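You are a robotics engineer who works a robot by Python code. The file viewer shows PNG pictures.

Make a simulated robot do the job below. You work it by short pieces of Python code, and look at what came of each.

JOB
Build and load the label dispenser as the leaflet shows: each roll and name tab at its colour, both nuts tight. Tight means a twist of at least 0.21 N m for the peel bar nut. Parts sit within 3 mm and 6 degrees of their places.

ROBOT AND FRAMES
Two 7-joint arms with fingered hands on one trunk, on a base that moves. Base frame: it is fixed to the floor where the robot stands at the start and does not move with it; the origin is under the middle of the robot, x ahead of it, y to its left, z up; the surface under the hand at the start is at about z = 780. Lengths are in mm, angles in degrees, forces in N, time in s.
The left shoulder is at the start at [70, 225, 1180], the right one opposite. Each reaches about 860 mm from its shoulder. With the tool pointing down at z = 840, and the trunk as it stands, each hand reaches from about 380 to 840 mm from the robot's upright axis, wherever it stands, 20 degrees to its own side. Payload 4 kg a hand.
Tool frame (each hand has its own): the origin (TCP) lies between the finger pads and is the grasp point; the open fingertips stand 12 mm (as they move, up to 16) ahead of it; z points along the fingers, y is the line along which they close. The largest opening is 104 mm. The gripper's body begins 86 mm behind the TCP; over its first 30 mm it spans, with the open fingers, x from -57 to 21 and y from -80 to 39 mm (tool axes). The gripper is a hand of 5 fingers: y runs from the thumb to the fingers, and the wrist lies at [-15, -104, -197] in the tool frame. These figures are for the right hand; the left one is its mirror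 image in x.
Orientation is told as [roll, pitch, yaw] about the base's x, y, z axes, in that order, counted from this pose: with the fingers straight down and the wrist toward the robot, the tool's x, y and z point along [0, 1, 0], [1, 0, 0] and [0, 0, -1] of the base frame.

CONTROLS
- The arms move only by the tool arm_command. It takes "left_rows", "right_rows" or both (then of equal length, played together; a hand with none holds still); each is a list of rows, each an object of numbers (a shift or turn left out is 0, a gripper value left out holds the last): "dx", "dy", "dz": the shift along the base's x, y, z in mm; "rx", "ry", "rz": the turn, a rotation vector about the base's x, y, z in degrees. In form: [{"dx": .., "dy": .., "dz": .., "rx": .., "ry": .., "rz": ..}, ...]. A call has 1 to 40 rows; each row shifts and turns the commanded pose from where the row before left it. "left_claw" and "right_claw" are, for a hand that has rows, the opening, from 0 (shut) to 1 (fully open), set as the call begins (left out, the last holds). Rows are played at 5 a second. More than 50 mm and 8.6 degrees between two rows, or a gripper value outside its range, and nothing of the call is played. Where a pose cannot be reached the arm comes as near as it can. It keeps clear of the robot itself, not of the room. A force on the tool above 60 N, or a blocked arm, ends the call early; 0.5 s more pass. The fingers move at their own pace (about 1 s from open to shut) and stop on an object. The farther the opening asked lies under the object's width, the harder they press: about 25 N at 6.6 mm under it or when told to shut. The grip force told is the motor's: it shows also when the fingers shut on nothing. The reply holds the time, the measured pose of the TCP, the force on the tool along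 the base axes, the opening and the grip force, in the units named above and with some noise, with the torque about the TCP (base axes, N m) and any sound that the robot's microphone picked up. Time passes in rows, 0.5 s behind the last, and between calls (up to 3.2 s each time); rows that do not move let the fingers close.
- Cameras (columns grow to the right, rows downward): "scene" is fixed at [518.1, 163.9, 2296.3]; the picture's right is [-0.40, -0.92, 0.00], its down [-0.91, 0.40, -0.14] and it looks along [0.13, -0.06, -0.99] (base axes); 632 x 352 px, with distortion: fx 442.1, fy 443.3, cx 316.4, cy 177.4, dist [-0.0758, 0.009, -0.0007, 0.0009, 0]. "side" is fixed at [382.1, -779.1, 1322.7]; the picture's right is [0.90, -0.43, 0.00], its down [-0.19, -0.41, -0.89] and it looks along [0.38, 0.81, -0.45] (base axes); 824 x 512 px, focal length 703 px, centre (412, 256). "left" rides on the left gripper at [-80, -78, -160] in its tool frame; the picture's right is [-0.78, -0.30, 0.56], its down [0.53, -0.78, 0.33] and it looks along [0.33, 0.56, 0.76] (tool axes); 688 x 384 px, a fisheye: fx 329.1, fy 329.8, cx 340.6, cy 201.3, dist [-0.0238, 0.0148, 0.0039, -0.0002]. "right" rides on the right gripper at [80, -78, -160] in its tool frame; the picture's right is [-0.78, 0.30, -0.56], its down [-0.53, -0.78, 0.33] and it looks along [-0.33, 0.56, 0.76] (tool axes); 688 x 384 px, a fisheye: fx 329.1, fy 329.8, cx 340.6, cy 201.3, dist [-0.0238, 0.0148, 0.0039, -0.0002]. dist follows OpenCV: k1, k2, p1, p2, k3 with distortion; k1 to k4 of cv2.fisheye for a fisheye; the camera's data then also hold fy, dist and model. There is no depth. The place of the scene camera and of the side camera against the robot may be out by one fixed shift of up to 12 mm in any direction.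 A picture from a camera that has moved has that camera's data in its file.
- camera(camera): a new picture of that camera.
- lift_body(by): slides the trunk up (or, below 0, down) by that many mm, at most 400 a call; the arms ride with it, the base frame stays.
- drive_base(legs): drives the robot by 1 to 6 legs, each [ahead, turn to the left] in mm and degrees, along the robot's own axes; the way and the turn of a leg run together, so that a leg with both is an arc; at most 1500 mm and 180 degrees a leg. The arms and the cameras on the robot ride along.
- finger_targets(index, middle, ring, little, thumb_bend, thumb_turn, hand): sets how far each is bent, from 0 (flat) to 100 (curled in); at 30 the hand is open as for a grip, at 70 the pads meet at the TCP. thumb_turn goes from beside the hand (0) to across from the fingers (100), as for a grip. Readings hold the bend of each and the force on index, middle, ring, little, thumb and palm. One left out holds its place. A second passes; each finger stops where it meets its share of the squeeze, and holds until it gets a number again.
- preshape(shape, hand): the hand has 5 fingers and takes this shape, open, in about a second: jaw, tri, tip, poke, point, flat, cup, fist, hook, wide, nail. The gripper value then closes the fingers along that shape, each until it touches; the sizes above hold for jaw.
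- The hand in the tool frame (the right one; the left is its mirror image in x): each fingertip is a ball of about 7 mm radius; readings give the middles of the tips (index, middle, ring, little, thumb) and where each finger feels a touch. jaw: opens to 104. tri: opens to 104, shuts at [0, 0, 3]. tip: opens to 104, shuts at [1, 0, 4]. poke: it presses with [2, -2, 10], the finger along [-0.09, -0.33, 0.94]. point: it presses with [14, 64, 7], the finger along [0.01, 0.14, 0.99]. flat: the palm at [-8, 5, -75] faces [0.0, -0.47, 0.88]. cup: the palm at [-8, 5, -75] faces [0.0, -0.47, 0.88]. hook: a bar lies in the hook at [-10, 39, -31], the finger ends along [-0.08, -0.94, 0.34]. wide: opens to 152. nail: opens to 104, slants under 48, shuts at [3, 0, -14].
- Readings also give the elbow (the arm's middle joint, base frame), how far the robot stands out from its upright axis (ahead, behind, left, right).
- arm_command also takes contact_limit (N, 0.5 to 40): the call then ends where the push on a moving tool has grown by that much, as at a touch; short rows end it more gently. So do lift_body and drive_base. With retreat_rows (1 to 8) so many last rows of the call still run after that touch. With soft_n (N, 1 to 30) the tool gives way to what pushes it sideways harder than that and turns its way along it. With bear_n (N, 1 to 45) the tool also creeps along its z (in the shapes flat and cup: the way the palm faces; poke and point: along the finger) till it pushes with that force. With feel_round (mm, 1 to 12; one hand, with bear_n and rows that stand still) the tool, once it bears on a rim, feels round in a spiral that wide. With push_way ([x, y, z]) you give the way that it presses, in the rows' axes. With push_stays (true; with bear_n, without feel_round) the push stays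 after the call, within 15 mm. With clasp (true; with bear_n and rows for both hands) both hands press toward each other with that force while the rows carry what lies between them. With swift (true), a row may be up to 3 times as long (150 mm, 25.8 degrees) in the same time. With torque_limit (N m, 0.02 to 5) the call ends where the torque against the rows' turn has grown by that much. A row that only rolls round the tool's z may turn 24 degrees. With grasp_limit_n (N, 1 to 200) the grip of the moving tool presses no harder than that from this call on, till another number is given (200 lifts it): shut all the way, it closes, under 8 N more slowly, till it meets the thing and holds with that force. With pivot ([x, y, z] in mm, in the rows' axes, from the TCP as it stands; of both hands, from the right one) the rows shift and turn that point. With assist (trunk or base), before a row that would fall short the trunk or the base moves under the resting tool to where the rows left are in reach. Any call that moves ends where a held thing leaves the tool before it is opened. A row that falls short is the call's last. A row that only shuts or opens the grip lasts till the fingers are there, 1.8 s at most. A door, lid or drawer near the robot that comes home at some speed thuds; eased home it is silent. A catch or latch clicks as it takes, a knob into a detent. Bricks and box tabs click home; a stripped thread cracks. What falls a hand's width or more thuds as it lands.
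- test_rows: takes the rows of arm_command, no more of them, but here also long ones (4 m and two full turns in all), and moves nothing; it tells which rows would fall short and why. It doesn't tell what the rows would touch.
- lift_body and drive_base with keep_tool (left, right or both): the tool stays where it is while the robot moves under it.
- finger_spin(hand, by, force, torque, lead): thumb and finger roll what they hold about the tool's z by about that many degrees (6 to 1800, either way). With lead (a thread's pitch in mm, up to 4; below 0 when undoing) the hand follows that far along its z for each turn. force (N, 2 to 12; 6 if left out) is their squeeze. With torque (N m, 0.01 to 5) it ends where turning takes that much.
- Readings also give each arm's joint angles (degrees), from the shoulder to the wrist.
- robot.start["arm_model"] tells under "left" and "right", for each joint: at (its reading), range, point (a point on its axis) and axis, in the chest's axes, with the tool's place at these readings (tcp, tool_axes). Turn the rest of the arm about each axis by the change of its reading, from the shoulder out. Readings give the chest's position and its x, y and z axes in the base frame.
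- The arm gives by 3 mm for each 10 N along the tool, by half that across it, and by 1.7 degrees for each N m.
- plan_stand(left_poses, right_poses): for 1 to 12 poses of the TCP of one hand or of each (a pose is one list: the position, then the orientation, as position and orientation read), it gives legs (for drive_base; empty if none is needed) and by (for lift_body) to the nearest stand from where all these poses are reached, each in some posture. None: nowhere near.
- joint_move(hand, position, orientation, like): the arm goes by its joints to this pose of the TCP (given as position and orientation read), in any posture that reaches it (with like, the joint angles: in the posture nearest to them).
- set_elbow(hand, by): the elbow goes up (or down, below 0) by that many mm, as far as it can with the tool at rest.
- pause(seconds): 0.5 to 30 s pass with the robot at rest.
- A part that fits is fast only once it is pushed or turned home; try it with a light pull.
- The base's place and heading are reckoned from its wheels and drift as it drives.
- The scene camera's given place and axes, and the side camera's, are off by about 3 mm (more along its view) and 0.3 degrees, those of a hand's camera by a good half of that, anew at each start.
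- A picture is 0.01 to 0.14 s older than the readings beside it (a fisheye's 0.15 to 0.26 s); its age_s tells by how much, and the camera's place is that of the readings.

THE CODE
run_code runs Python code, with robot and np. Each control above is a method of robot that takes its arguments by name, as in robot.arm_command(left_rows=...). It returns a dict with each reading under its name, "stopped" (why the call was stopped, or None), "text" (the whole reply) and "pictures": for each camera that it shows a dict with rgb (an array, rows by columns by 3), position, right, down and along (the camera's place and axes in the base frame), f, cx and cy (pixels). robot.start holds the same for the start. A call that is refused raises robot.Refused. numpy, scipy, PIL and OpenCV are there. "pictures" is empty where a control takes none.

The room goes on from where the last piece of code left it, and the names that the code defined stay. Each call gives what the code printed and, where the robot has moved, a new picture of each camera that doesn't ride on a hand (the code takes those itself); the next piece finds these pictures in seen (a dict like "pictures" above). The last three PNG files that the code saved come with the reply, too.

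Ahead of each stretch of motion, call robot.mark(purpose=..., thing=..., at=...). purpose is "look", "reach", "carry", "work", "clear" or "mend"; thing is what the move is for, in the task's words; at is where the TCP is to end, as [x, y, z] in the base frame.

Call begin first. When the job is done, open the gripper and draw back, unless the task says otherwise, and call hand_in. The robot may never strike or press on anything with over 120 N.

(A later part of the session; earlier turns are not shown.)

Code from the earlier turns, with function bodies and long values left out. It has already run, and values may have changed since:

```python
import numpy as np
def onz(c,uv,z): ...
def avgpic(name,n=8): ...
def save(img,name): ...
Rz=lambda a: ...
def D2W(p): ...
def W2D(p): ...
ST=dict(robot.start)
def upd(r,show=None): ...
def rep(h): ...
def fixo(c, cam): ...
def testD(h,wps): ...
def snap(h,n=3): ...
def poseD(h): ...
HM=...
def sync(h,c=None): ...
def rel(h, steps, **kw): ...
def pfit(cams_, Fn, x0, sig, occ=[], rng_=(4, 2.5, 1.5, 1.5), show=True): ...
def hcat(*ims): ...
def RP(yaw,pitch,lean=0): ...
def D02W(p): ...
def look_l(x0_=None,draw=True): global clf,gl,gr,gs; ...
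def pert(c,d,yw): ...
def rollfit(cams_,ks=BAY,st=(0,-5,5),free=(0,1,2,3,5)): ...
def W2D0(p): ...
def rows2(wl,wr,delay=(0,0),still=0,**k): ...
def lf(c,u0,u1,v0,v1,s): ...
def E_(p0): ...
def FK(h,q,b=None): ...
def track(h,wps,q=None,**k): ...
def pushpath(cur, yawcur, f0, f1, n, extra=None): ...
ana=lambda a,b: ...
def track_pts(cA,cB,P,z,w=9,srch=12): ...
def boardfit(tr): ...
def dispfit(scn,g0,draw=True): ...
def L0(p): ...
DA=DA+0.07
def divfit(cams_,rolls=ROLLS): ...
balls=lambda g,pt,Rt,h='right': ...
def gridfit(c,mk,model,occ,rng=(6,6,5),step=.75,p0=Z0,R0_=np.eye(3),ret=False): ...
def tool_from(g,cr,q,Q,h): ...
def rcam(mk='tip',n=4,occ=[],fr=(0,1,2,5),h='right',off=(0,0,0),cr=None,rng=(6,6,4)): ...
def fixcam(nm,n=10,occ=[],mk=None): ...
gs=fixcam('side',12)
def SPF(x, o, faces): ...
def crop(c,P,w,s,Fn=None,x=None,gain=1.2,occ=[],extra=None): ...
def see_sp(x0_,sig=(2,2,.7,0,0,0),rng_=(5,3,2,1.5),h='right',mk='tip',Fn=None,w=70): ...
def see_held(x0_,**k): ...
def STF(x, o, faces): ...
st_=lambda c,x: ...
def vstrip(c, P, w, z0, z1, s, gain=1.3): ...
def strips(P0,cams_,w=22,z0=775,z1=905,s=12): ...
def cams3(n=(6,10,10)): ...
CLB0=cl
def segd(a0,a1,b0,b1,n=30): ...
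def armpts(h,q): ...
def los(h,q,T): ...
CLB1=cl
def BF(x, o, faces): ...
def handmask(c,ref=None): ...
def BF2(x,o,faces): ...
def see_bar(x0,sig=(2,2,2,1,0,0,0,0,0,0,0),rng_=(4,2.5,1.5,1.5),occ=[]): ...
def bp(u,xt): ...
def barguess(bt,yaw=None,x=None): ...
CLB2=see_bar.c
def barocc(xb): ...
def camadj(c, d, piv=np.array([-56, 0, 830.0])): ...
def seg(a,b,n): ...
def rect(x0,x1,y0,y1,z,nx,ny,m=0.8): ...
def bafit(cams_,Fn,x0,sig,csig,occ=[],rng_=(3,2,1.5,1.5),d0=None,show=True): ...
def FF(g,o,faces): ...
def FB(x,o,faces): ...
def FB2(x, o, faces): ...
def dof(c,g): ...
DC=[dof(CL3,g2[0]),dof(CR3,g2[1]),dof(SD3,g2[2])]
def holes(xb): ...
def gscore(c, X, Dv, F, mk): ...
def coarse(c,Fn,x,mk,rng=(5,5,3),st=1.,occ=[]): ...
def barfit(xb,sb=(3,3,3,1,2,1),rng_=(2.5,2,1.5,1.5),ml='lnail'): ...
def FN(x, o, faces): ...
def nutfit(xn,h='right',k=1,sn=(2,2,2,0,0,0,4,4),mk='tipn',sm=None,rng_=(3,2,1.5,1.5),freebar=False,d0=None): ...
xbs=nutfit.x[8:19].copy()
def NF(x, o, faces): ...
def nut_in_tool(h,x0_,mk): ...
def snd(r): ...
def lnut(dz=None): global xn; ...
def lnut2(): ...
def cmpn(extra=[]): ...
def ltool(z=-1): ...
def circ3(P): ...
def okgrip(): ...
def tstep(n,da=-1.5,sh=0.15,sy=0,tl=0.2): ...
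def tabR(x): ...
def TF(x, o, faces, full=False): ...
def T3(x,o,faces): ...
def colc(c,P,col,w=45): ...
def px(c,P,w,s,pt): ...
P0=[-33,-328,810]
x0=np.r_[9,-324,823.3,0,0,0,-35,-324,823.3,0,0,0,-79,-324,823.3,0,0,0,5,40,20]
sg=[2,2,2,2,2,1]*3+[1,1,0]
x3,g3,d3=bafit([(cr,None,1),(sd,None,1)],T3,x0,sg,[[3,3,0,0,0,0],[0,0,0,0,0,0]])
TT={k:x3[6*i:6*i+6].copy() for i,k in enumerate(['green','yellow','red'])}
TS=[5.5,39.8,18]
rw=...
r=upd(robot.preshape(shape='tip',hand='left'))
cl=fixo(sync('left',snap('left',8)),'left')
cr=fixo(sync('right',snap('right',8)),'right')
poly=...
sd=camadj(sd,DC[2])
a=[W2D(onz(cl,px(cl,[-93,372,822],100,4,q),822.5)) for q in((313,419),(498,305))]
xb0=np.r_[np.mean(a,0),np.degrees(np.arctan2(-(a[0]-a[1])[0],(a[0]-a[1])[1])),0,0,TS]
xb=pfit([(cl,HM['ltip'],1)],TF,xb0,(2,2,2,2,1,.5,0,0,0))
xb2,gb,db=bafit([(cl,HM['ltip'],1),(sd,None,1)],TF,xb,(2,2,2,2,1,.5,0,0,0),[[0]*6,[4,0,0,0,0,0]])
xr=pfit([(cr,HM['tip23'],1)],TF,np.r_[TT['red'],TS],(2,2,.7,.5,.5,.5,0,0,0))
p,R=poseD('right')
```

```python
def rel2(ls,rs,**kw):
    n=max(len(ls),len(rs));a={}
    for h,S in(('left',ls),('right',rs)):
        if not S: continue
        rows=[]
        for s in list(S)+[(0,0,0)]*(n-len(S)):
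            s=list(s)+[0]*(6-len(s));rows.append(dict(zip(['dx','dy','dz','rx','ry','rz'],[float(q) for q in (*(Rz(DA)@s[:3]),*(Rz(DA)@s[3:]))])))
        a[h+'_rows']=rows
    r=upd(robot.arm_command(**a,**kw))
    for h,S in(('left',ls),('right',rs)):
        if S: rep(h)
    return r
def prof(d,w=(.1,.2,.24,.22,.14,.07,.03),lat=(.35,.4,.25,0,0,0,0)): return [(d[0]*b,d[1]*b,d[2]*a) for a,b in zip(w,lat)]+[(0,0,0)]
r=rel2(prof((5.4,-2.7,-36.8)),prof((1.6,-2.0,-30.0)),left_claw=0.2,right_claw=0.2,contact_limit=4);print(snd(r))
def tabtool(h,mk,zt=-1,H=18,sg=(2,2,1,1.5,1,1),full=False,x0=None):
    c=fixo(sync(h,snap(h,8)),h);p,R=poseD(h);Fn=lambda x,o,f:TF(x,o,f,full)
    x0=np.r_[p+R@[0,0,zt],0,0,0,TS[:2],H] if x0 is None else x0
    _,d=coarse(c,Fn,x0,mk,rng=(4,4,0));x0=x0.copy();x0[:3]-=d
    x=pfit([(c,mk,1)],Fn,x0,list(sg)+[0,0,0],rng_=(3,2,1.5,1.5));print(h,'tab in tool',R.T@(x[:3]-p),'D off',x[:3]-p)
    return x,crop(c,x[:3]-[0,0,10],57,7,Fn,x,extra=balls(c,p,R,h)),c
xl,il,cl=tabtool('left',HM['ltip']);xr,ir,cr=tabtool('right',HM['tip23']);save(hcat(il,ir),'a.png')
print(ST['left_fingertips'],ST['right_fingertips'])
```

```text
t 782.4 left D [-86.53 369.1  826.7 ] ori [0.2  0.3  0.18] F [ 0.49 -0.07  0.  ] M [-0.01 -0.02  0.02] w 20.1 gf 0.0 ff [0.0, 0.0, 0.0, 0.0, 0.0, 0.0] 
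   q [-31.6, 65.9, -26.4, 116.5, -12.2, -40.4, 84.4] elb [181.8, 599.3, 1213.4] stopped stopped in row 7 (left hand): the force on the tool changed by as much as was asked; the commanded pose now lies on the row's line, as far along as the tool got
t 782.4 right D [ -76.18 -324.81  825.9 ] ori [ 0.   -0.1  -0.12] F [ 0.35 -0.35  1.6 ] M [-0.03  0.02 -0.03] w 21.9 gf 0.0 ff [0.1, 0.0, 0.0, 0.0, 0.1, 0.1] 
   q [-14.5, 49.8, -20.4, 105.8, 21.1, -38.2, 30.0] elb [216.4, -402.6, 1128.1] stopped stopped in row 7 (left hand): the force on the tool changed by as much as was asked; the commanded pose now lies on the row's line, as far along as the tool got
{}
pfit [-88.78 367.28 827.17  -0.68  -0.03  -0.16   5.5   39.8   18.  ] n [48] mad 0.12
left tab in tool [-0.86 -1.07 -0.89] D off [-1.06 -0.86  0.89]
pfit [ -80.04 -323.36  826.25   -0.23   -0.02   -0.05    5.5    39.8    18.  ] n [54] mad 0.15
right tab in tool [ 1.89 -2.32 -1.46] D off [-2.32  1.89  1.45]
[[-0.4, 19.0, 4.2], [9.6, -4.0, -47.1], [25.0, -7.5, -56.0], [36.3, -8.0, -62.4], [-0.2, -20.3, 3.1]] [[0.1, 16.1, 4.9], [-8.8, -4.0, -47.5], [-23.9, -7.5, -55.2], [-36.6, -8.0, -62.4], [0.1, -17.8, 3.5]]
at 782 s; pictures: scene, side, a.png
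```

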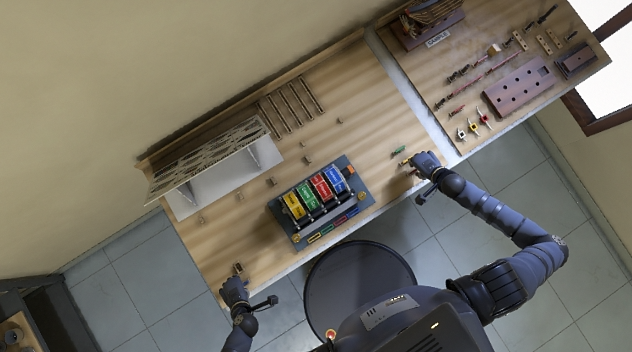

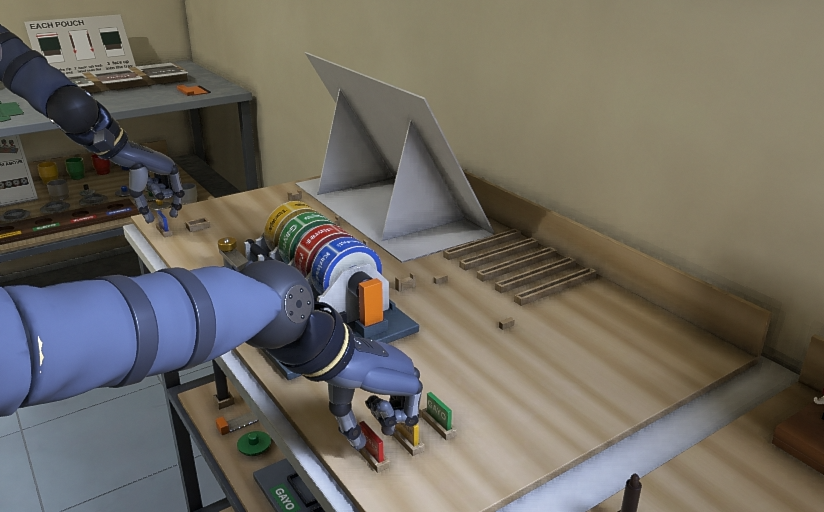

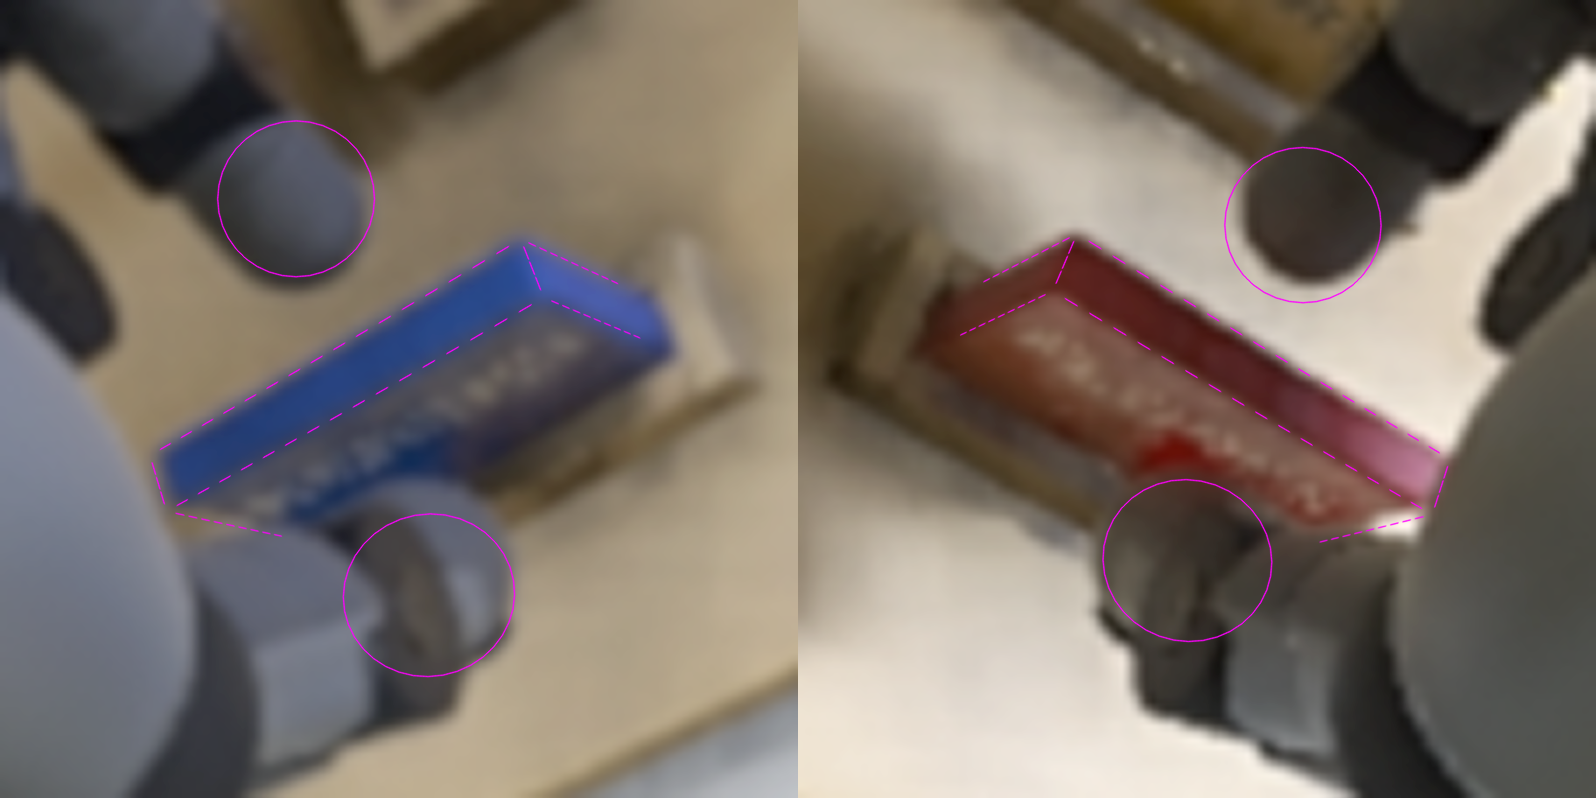

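```python
p,R=poseD('left');xl,il,cl=tabtool('left',HM['ltip'],zt=p[2]-823.2,sg=(2,2,2,1.5,1,1))
p,R=poseD('right');xr,ir,cr=tabtool('right',HM['tip23'],zt=p[2]-821.3,sg=(2,2,2,1.5,1,1))
sd=dict(gs);sd['rgb']=avgpic('side',12)['rgb'];sd=camadj(sd,DC[2])
save(np.vstack([hcat(il,ir),hcat(crop(sd,xl[:3],33,12),crop(sd,xr[:3]+[10,0,10],57,7))[:, :1596]][:1]),'a.png');save(hcat(crop(sd,xl[:3],33,12),crop(sd,xr[:3]+[10,0,10],57,7)),'b.png')
```

```text
pfit [-86.87 368.88 823.13  -0.43  -0.04  -0.04   5.5   39.8   18.  ] n [49] mad 0.14
left tab in tool [0.73 0.87 3.15] D off [ 0.86  0.74 -3.15]
pfit [ -81.57 -322.18  829.46   -0.05   -0.04    0.04    5.5    39.8    18.  ] n [54] mad 0.17
right tab in tool [ 3.07 -3.84 -4.68] D off [-3.85  3.08  4.66]
at 782 s; pictures: a.png, b.png
```

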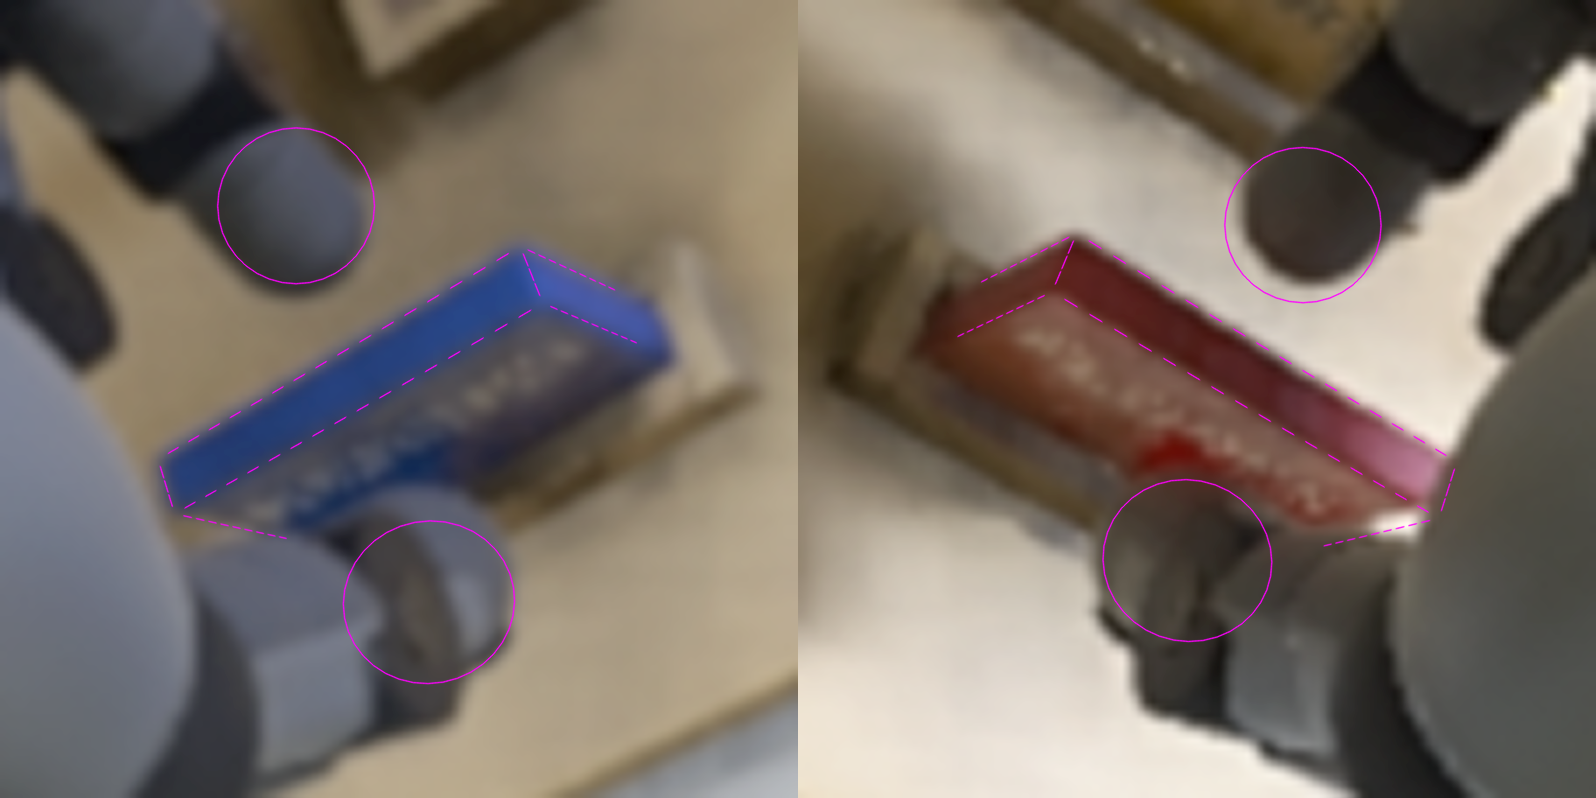

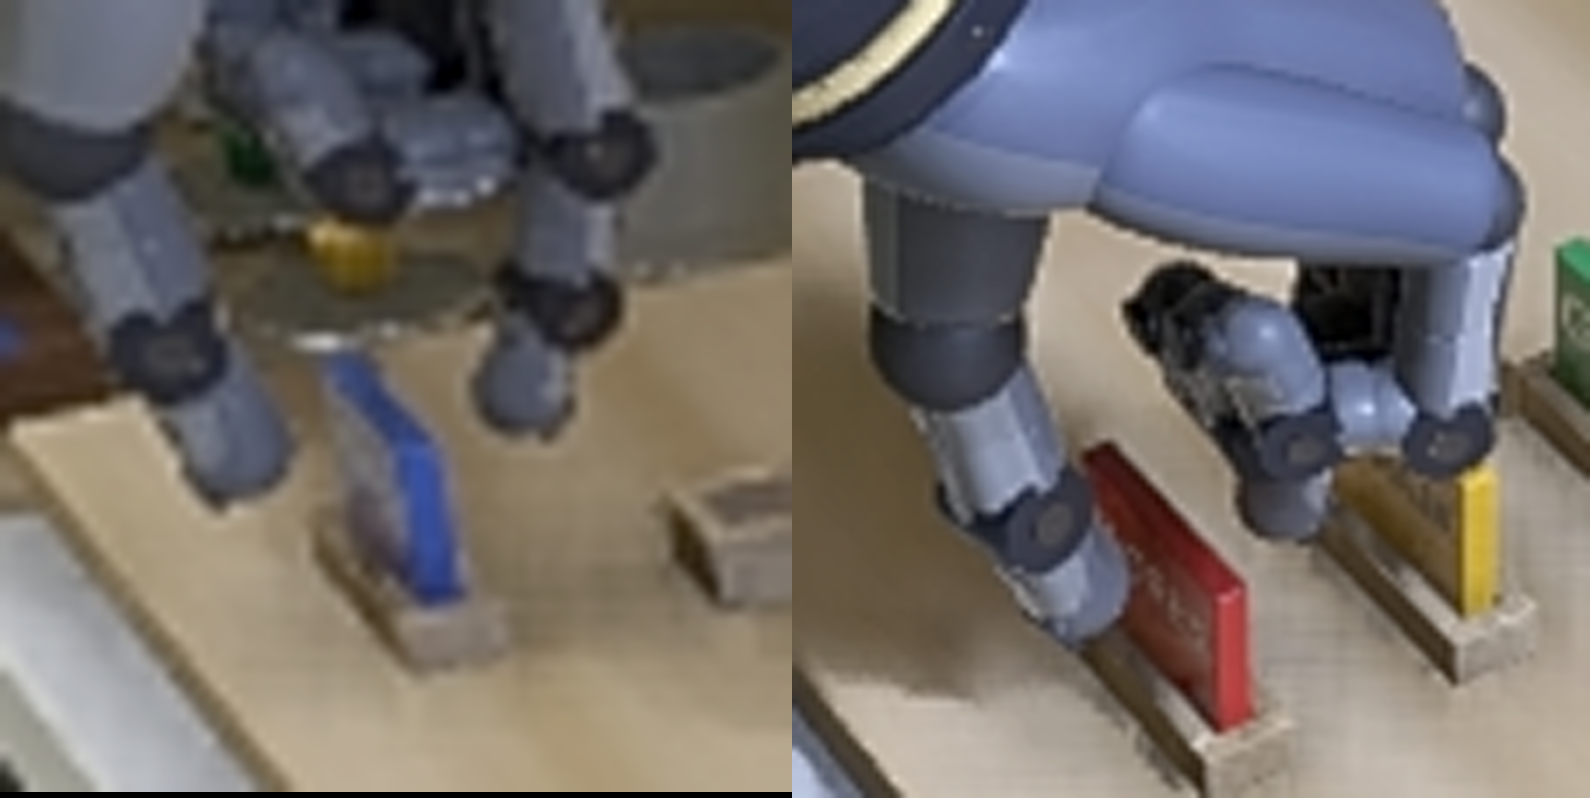

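```python
print(xbs)
testD('left',[([-87,369,822],RP(0,13)),([-87,369,880],RP(0,13)),([-86,-72,880],RP(0,13)),([-88,-72,832],RP(0,18))])
testD('right',[([-78,-323.5,820],RP(0,13)),([-78,-323.5,880],RP(0,13)),([-86,86,880],RP(0,13)),([-88,86,832],RP(0,18)),([-86,86,880],RP(0,13)),([10,-323.5,880],RP(0,13)),([10,-323.5,820],RP(0,13))])
def prof2(d,pitch,w=(.2,.3,.3,.2)): return [(d[0]*a,d[1]*a,d[2]*a,0,-pitch*a,0) for a in w]+[(0,0,0)]
r=rel2(prof2((0.3,1.0,-4.7),12.7),prof2((-0.25,-1.3,-5.5),13));print(snd(r))
def tabtool(h,mk,ztop,H=18,sg=(2,2,0,1.5,1,1),full=False,x0=None,dx=0.5):
    c=fixo(sync(h,snap(h,8)),h);p,R=poseD(h);Fn=lambda x,o,f:TF(x,o,f,full)
    x0=np.r_[p[0]+dx,p[1],ztop if ztop>100 else p[2]+ztop,0,0,0,TS[:2],H] if x0 is None else x0
    _,d=coarse(c,Fn,x0,mk,rng=(4,4,0));x0=x0.copy();x0[:3]-=d
    x=pfit([(c,mk,1)],Fn,x0,list(sg)+[0,0,0],rng_=(3,2,1.5,1.5));print(h,'TCP',p,'tab in tool',R.T@(x[:3]-p),'D off',x[:3]-p)
    return x,crop(c,x[:3]-[0,0,10],57,7,Fn,x,extra=balls(c,p,R,h)),c
xl,il,cl=tabtool('left',HM['ltip'],823.2);xr,ir,cr=tabtool('right',HM['tip23'],821.3);save(hcat(il,ir),'a.png')
sd=dict(gs);sd['rgb']=avgpic('side',12)['rgb'];sd=camadj(sd,DC[2]);save(hcat(crop(sd,xl[:3],33,12),crop(sd,xr[:3]+[10,0,10],57,7)),'b.png')
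print(ST['left_fingertips'],ST['right_fingertips'])
```

```text
[-55.08   8.09 840.53  90.04   0.     0.   284.26  22.27   8.   258.36   4.5 ]
every row is in reach
every row is in reach
t 783.9 left D [-87.84 369.09 821.8 ] ori [  0.1  -12.8    0.18] F [ 0.49 -0.07 -0.4 ] M [ 0.01  0.03 -0.01] w 22.0 gf 0.0 ff [0.0, 0.0, 0.0, 0.0, 0.0, 0.0] 
   q [-42.6, 53.6, -16.3, 112.8, -41.5, -33.6, 96.2] elb [116.8, 562.2, 1186.5] stopped None
t 783.9 right D [ -76.4  -328.41  818.5 ] ori [ -0.1  -12.7   -0.02] F [0.74 0.2  0.1 ] M [ 0.02 -0.   -0.03] w 21.9 gf 0.0 ff [0.1, 0.0, 0.0, 0.0, 0.0, 0.0] 
   q [-24.1, 42.9, -12.4, 103.4, 8.6, -21.6, 31.5] elb [172.9, -373.7, 1115.6] stopped None
{}
pfit [-86.37 367.85 823.2   -0.8   -0.06  -0.11   5.5   39.8   18.  ] n [47] mad 0.13
left TCP [-88.03 368.1  821.83] tab in tool [-0.26  1.92 -0.97] D off [ 1.66 -0.25  1.37]
pfit [ -75.59 -325.05  821.3    -0.74   -0.08   -0.37    5.5    39.8    18.  ] n [57] mad 0.15
right TCP [ -77.84 -328.16  817.9 ] tab in tool [ 3.11  2.95 -2.82] D off [2.26 3.11 3.4 ]
[[-0.2, 18.5, 3.9], [9.6, -4.0, -47.1], [25.0, -7.5, -56.0], [36.3, -8.0, -62.4], [0.0, -17.7, 2.6]] [[-0.4, 18.1, 3.9], [-8.8, -4.0, -47.5], [-23.9, -7.5, -55.2], [-36.6, -8.0, -62.4], [0.1, -17.8, 3.5]]
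at 784 s; pictures: scene, side, a.png, b.png
```

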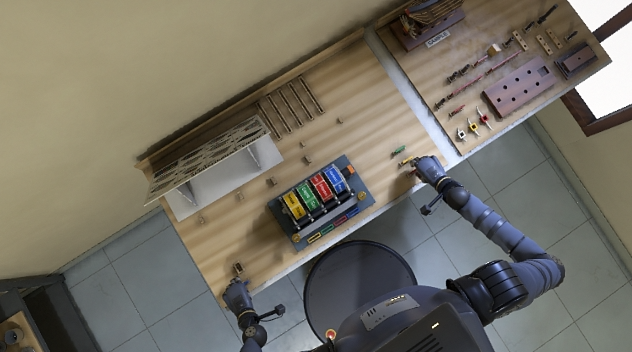

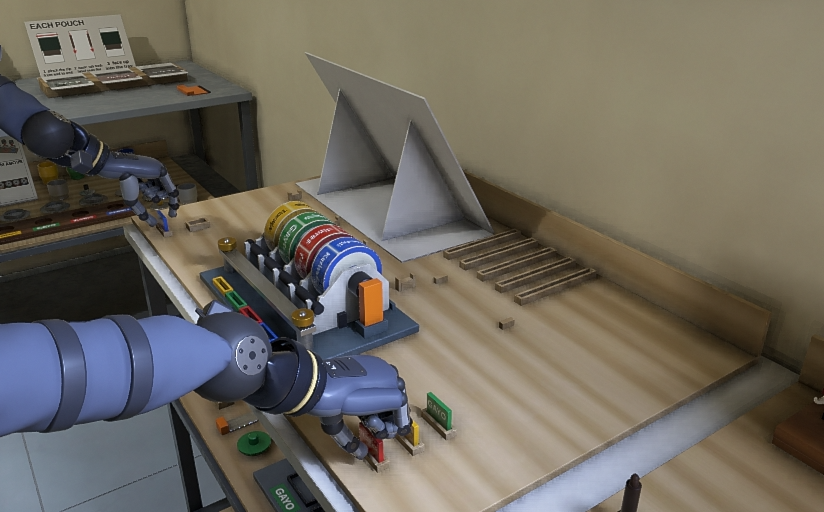

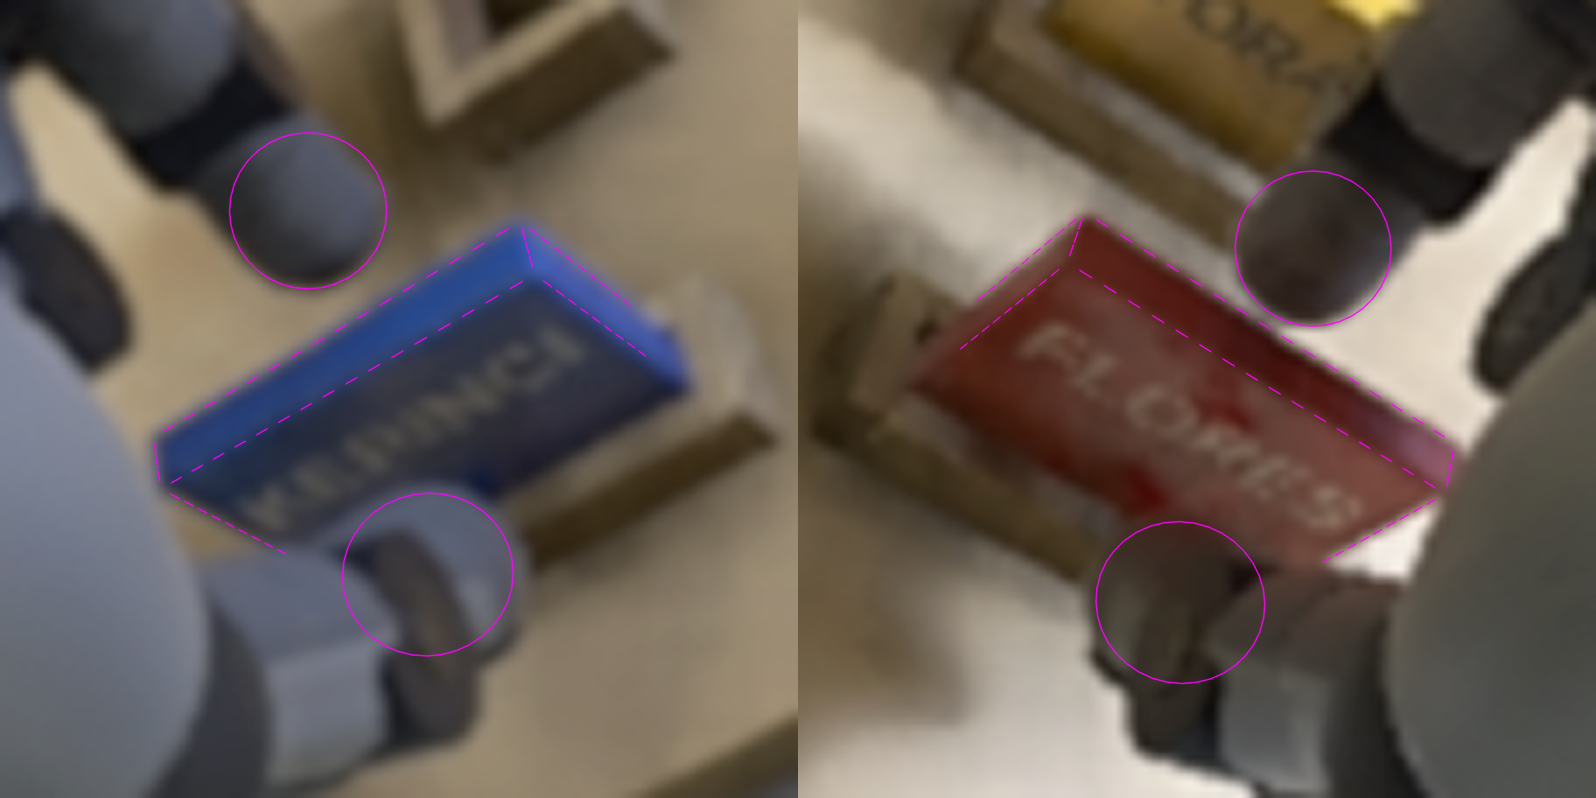

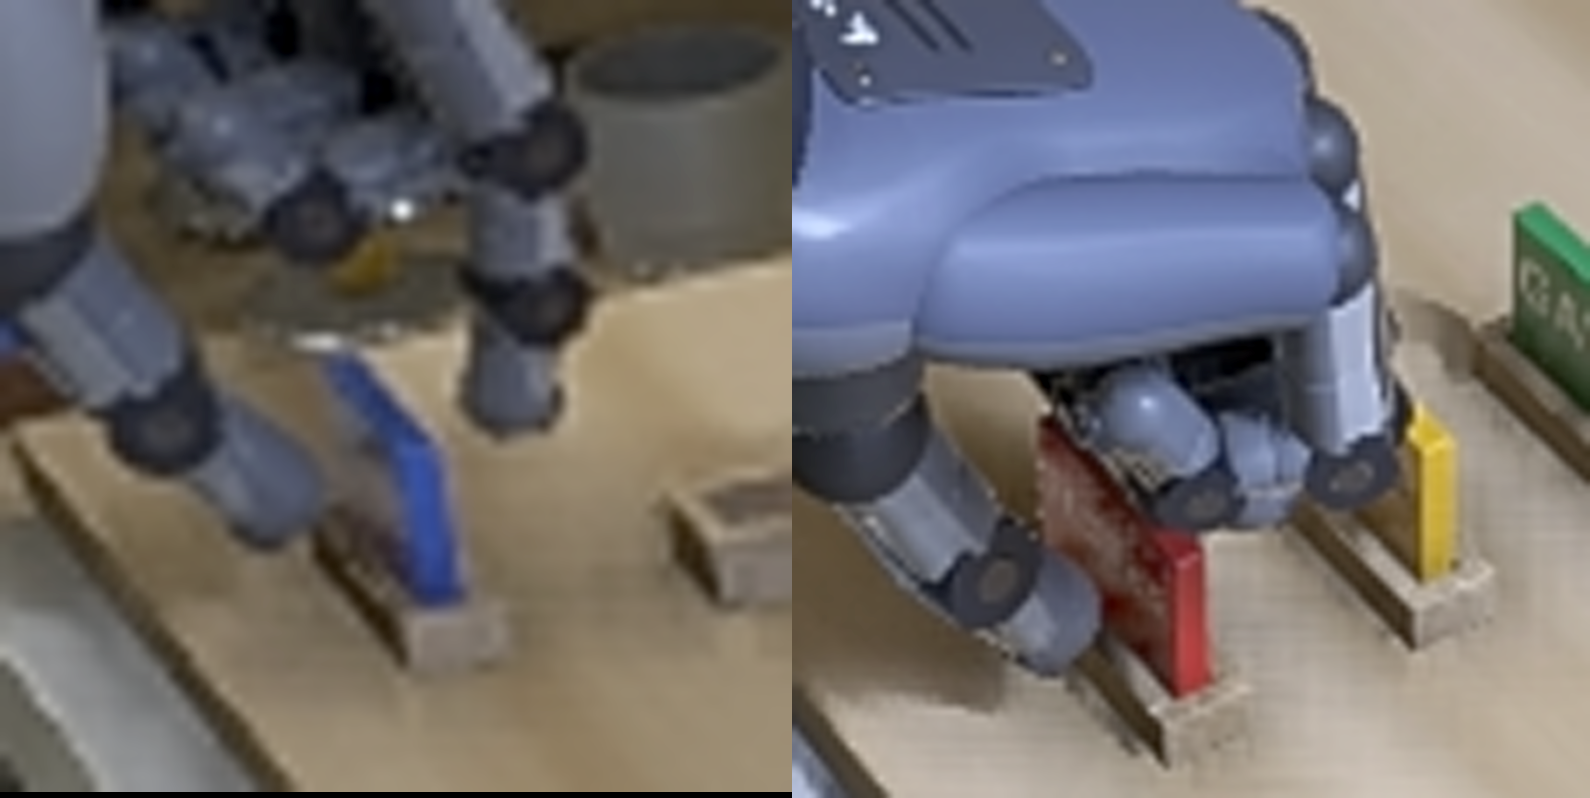

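```python
r=rel2([(0.5,0,0),(0.5,0,-0.2),(0,0,0),(0,0,0)],[(0.3,1.4,1.1),(0.3,1.3,1.1),(0,0,0),(0,0,0)],left_claw=0.14,right_claw=0.14);print(snd(r))
xl,il,cl=tabtool('left',HM['ltip'],823.2);xr,ir,cr=tabtool('right',HM['tip23'],821.8);save(hcat(il,ir),'a.png')
sd=dict(gs);sd['rgb']=avgpic('side',12)['rgb'];sd=camadj(sd,DC[2]);save(hcat(crop(sd,xl[:3],33,12),crop(sd,xr[:3]+[10,0,10],57,7)),'b.png')
print(ST['left_fingertips'],ST['right_fingertips'])
```

```text
t 785.2 left D [-87.43 369.13 821.5 ] ori [  0.1  -12.8    0.18] F [-0.1   0.72  0.5 ] M [0.01 0.02 0.02] w 13.0 gf 3.6 ff [2.9, 0.1, 0.0, 0.0, 3.4, 0.1] 
   q [-42.1, 53.6, -16.6, 112.7, -41.0, -33.7, 95.9] elb [118.6, 561.8, 1183.1] stopped None
t 785.2 right D [ -76.94 -325.2   818.8 ] ori [ -0.1  -12.7   -0.02] F [-0.55  1.09  0.4 ] M [ 0.02 -0.02 -0.02] w 17.4 gf 0.1 ff [0.0, 0.0, 0.1, 0.1, 0.0, 0.0] 
   q [-24.2, 42.5, -12.2, 104.1, 8.2, -22.2, 31.5] elb [169.8, -370.6, 1114.9] stopped None
{}
pfit [-83.86 368.89 823.2   -0.16   0.08   0.24   5.5   39.8   18.  ] n [45] mad 0.16
left TCP [-86.55 368.12 822.11] tab in tool [ 0.75  2.87 -0.47] D off [2.69 0.77 1.09]
pfit [ -74.43 -325.23  821.8    -0.33    0.1    -0.25    5.5    39.8    18.  ] n [45] mad 0.22
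right TCP [ -78.36 -324.42  819.8 ] tab in tool [-0.8   4.27 -1.08] D off [ 3.92 -0.8   2.  ]
[[-1.2, 7.9, 1.9], [9.3, -3.5, -53.3], [25.2, -6.2, -60.5], [36.1, -7.6, -65.5], [-1.5, -9.9, 0.7]] [[1.3, 13.9, 3.4], [-8.1, -4.2, -46.8], [-25.0, -7.1, -56.1], [-36.6, -8.0, -62.4], [0.3, -14.4, 1.8]]
at 785 s; pictures: scene, side, a.png, b.png
```

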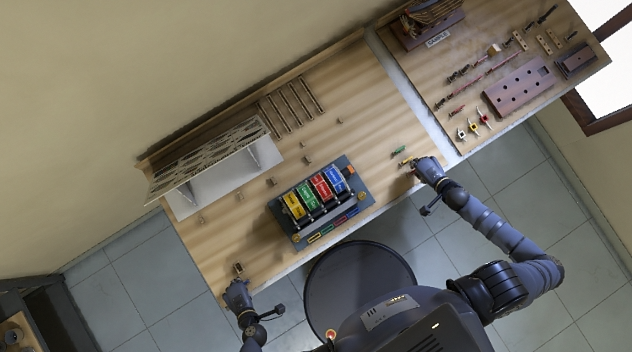

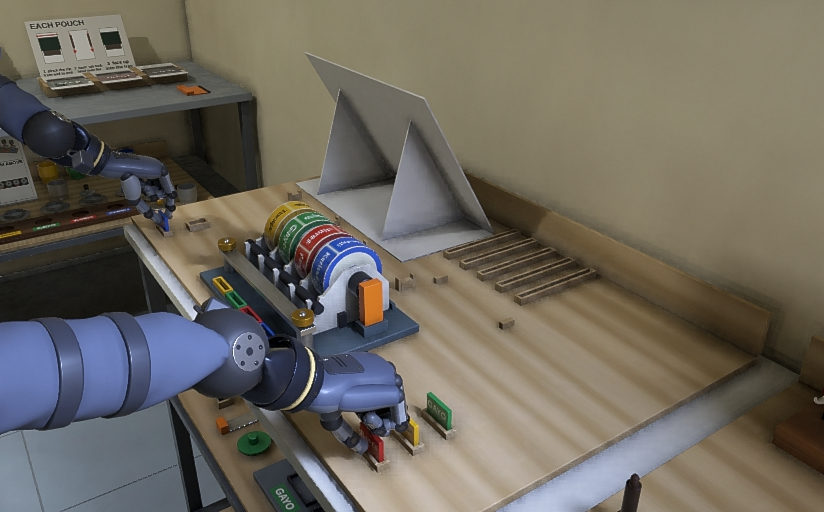

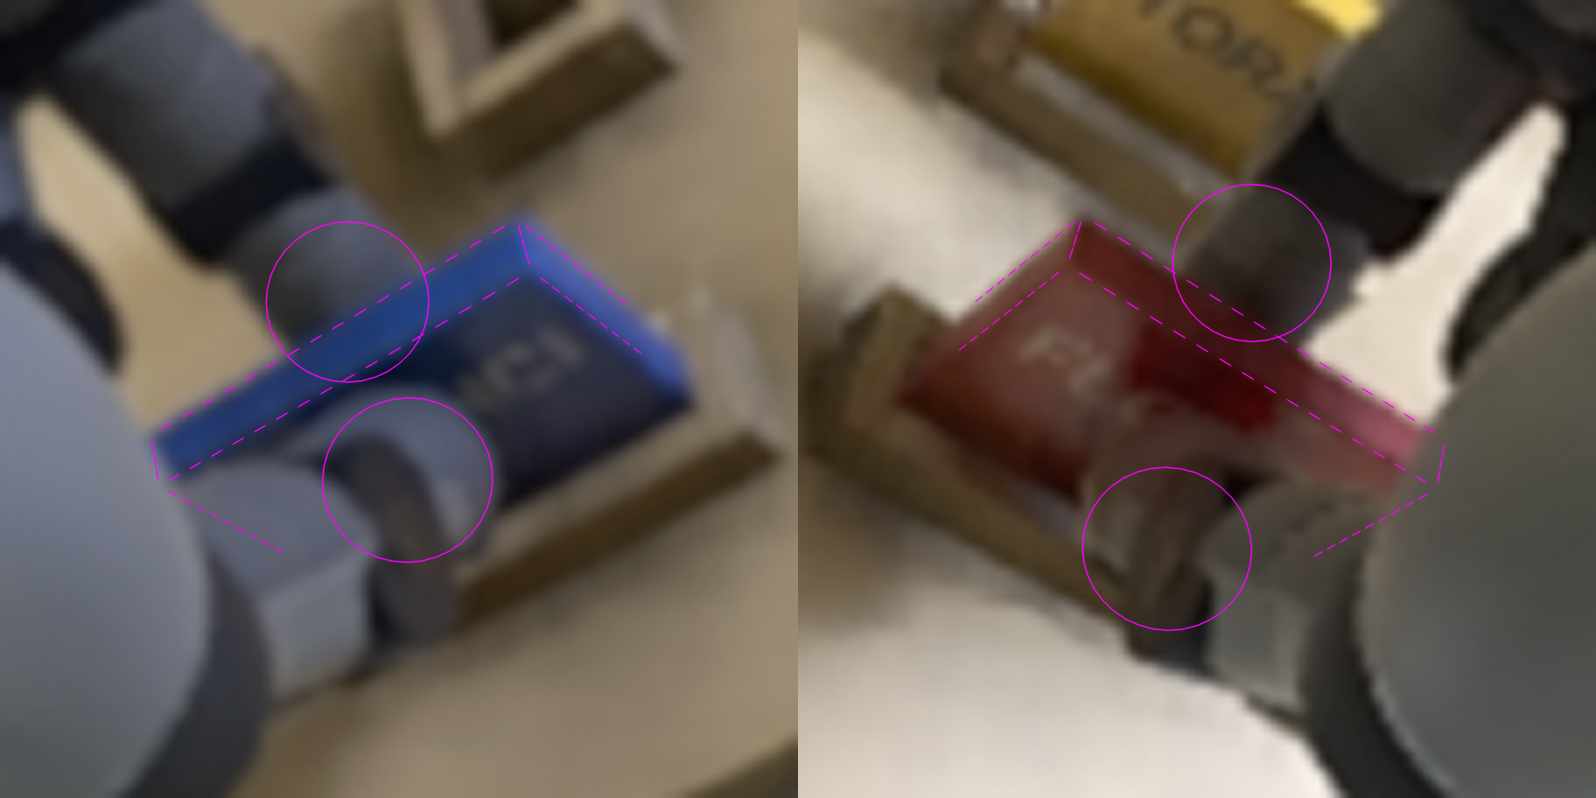

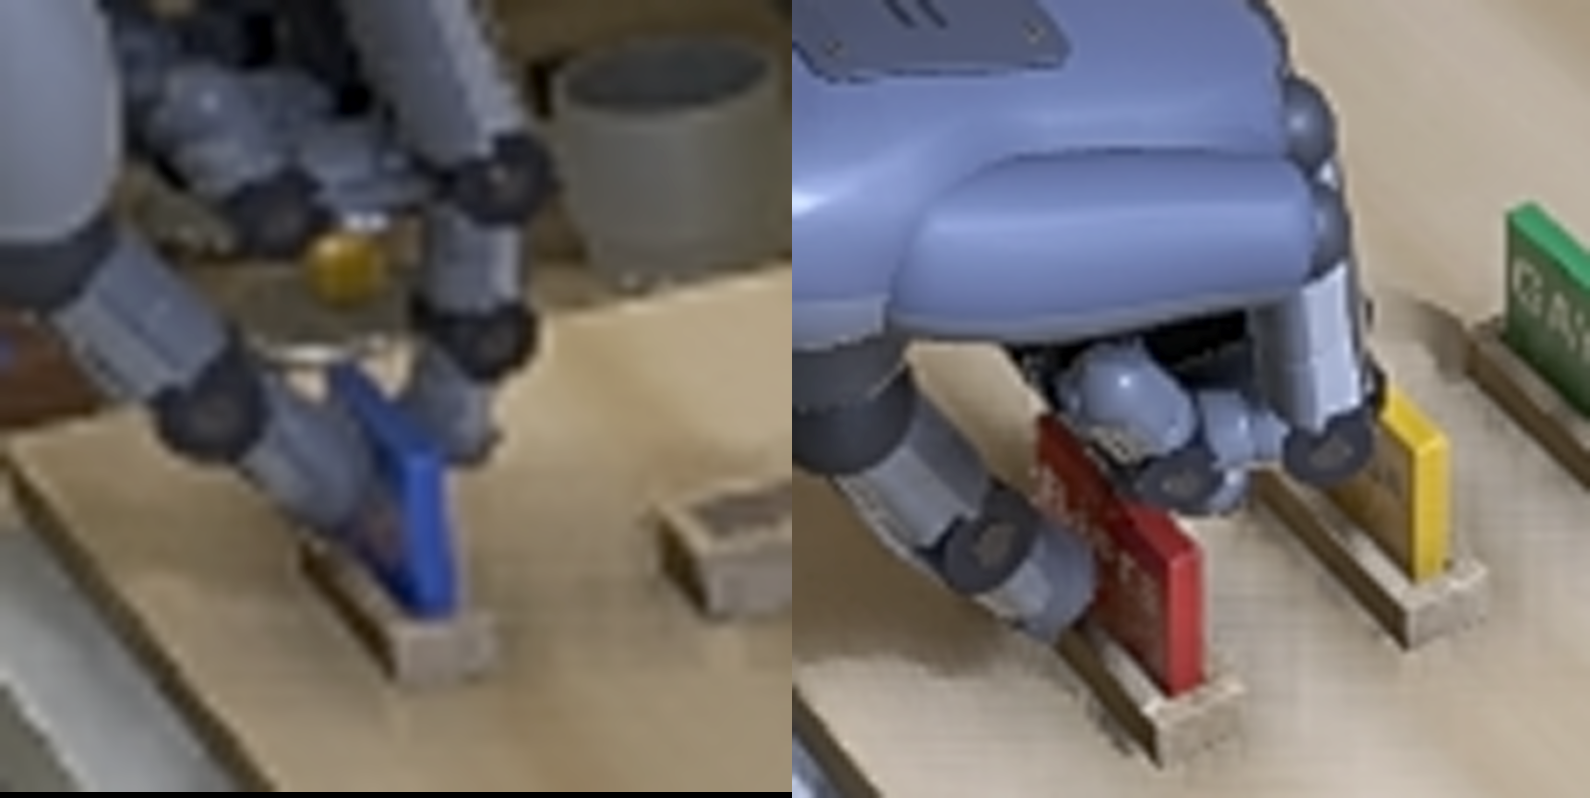

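```python
r=rel2([(0,0,0)]*5,[(0.8,-0.3,0),(0.7,-0.2,0)],left_claw=0,right_claw=0,grasp_limit_n=8);print(snd(r),r.get('left_mean force'),r.get('right_mean force'))
print(ST['left_fingertips'],ST['right_fingertips'],r.get('left_touch'),r.get('right_touch'))
ok=all(min(ST[h+'_finger forces'][0],ST[h+'_finger forces'][4])>4 for h in('left','right'))
if ok:
    robot.mark(purpose='carry',thing='blue name tab',at=D2W([-87,-71.7,833]).tolist())
    up=[(0,0,2),(0,0,4),(0,0,6),(0,0,6),(0,0,3)]
    r=rel2(up,up);print(snd(r))
def sidepic():
    sd=dict(gs);sd['rgb']=avgpic('side',12)['rgb'];return camadj(sd,DC[2])
sd=sidepic();cl=fixo(sync('left',snap('left',8)),'left');cr=fixo(sync('right',snap('right',8)),'right');pl,_=poseD('left');pr,_=poseD('right')
save(np.vstack([hcat(crop(cl,pl-[0,0,10],50,8),crop(cr,pr-[0,0,10],50,8)),hcat(crop(sd,pl-[0,0,10],25,16),crop(sd,pr-[0,0,10],50,8))]),'a.png')
```

```text
t 787.5 left D [-87.63 369.16 821.5 ] ori [  0.1  -12.8    0.18] F [ 0.   0.  -0.5] M [-0.02  0.04 -0.01] w 8.8 gf 7.7 ff [5.2, 0.0, 0.1, 0.1, 6.2, 0.0] 
   q [-42.1, 53.6, -16.6, 112.7, -41.0, -33.7, 95.8] elb [118.6, 561.8, 1183.1] stopped None
t 787.5 right D [ -76.97 -324.69  821.  ] ori [ -0.1  -12.7   -0.02] F [-1.56 -0.28 -0.4 ] M [-0.02  0.   -0.01] w 3.8 gf 7.8 ff [6.2, 0.0, 0.0, 0.1, 8.1, 0.0] 
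   q [-23.9, 42.6, -12.4, 104.0, 8.4, -22.4, 31.5] elb [170.2, -369.5, 1114.5] stopped None
{} [-0.89, -0.36, -0.12] [-2.16, -0.41, 0.29]
[[-1.2, 8.5, 4.0], [7.6, -2.4, -58.0], [25.5, -5.3, -64.6], [37.0, -5.6, -70.2], [-0.2, -8.3, 2.1]] [[1.4, 8.1, 4.1], [-7.4, -2.2, -57.6], [-24.8, -5.3, -64.6], [-37.4, -6.4, -69.7], [0.1, -9.5, 3.1]] [[-0.7, 2.8, 2.1], None, None, None, [-0.6, -4.0, 2.8]] [[1.2, 3.6, 1.8], None, None, None, [0.2, -2.8, 4.8]]
t 788.8 left D [-87.21 368.59 843.7 ] ori [  0.1  -12.8    0.08] F [-0.07 -0.49 -0.1 ] M [-0.04  0.04  0.  ] w 8.8 gf 7.9 ff [5.3, 0.1, 0.0, 0.0, 5.4, 0.0] 
   q [-44.8, 57.5, -15.3, 117.2, -39.1, -36.7, 96.6] elb [125.1, 575.5, 1203.4] stopped None
t 788.8 right D [ -74.77 -326.23  841.9 ] ori [ -0.1  -12.7   -0.02] F [-0.42 -0.14  0.3 ] M [0.   0.   0.01] w 3.2 gf 7.9 ff [6.1, 0.0, 0.0, 0.2, 6.1, 0.0] 
   q [-25.3, 44.8, -10.7, 108.1, 9.7, -25.0, 32.3] elb [166.7, -381.2, 1124.3] stopped None
{}
at 789 s; pictures: scene, side, a.png
```

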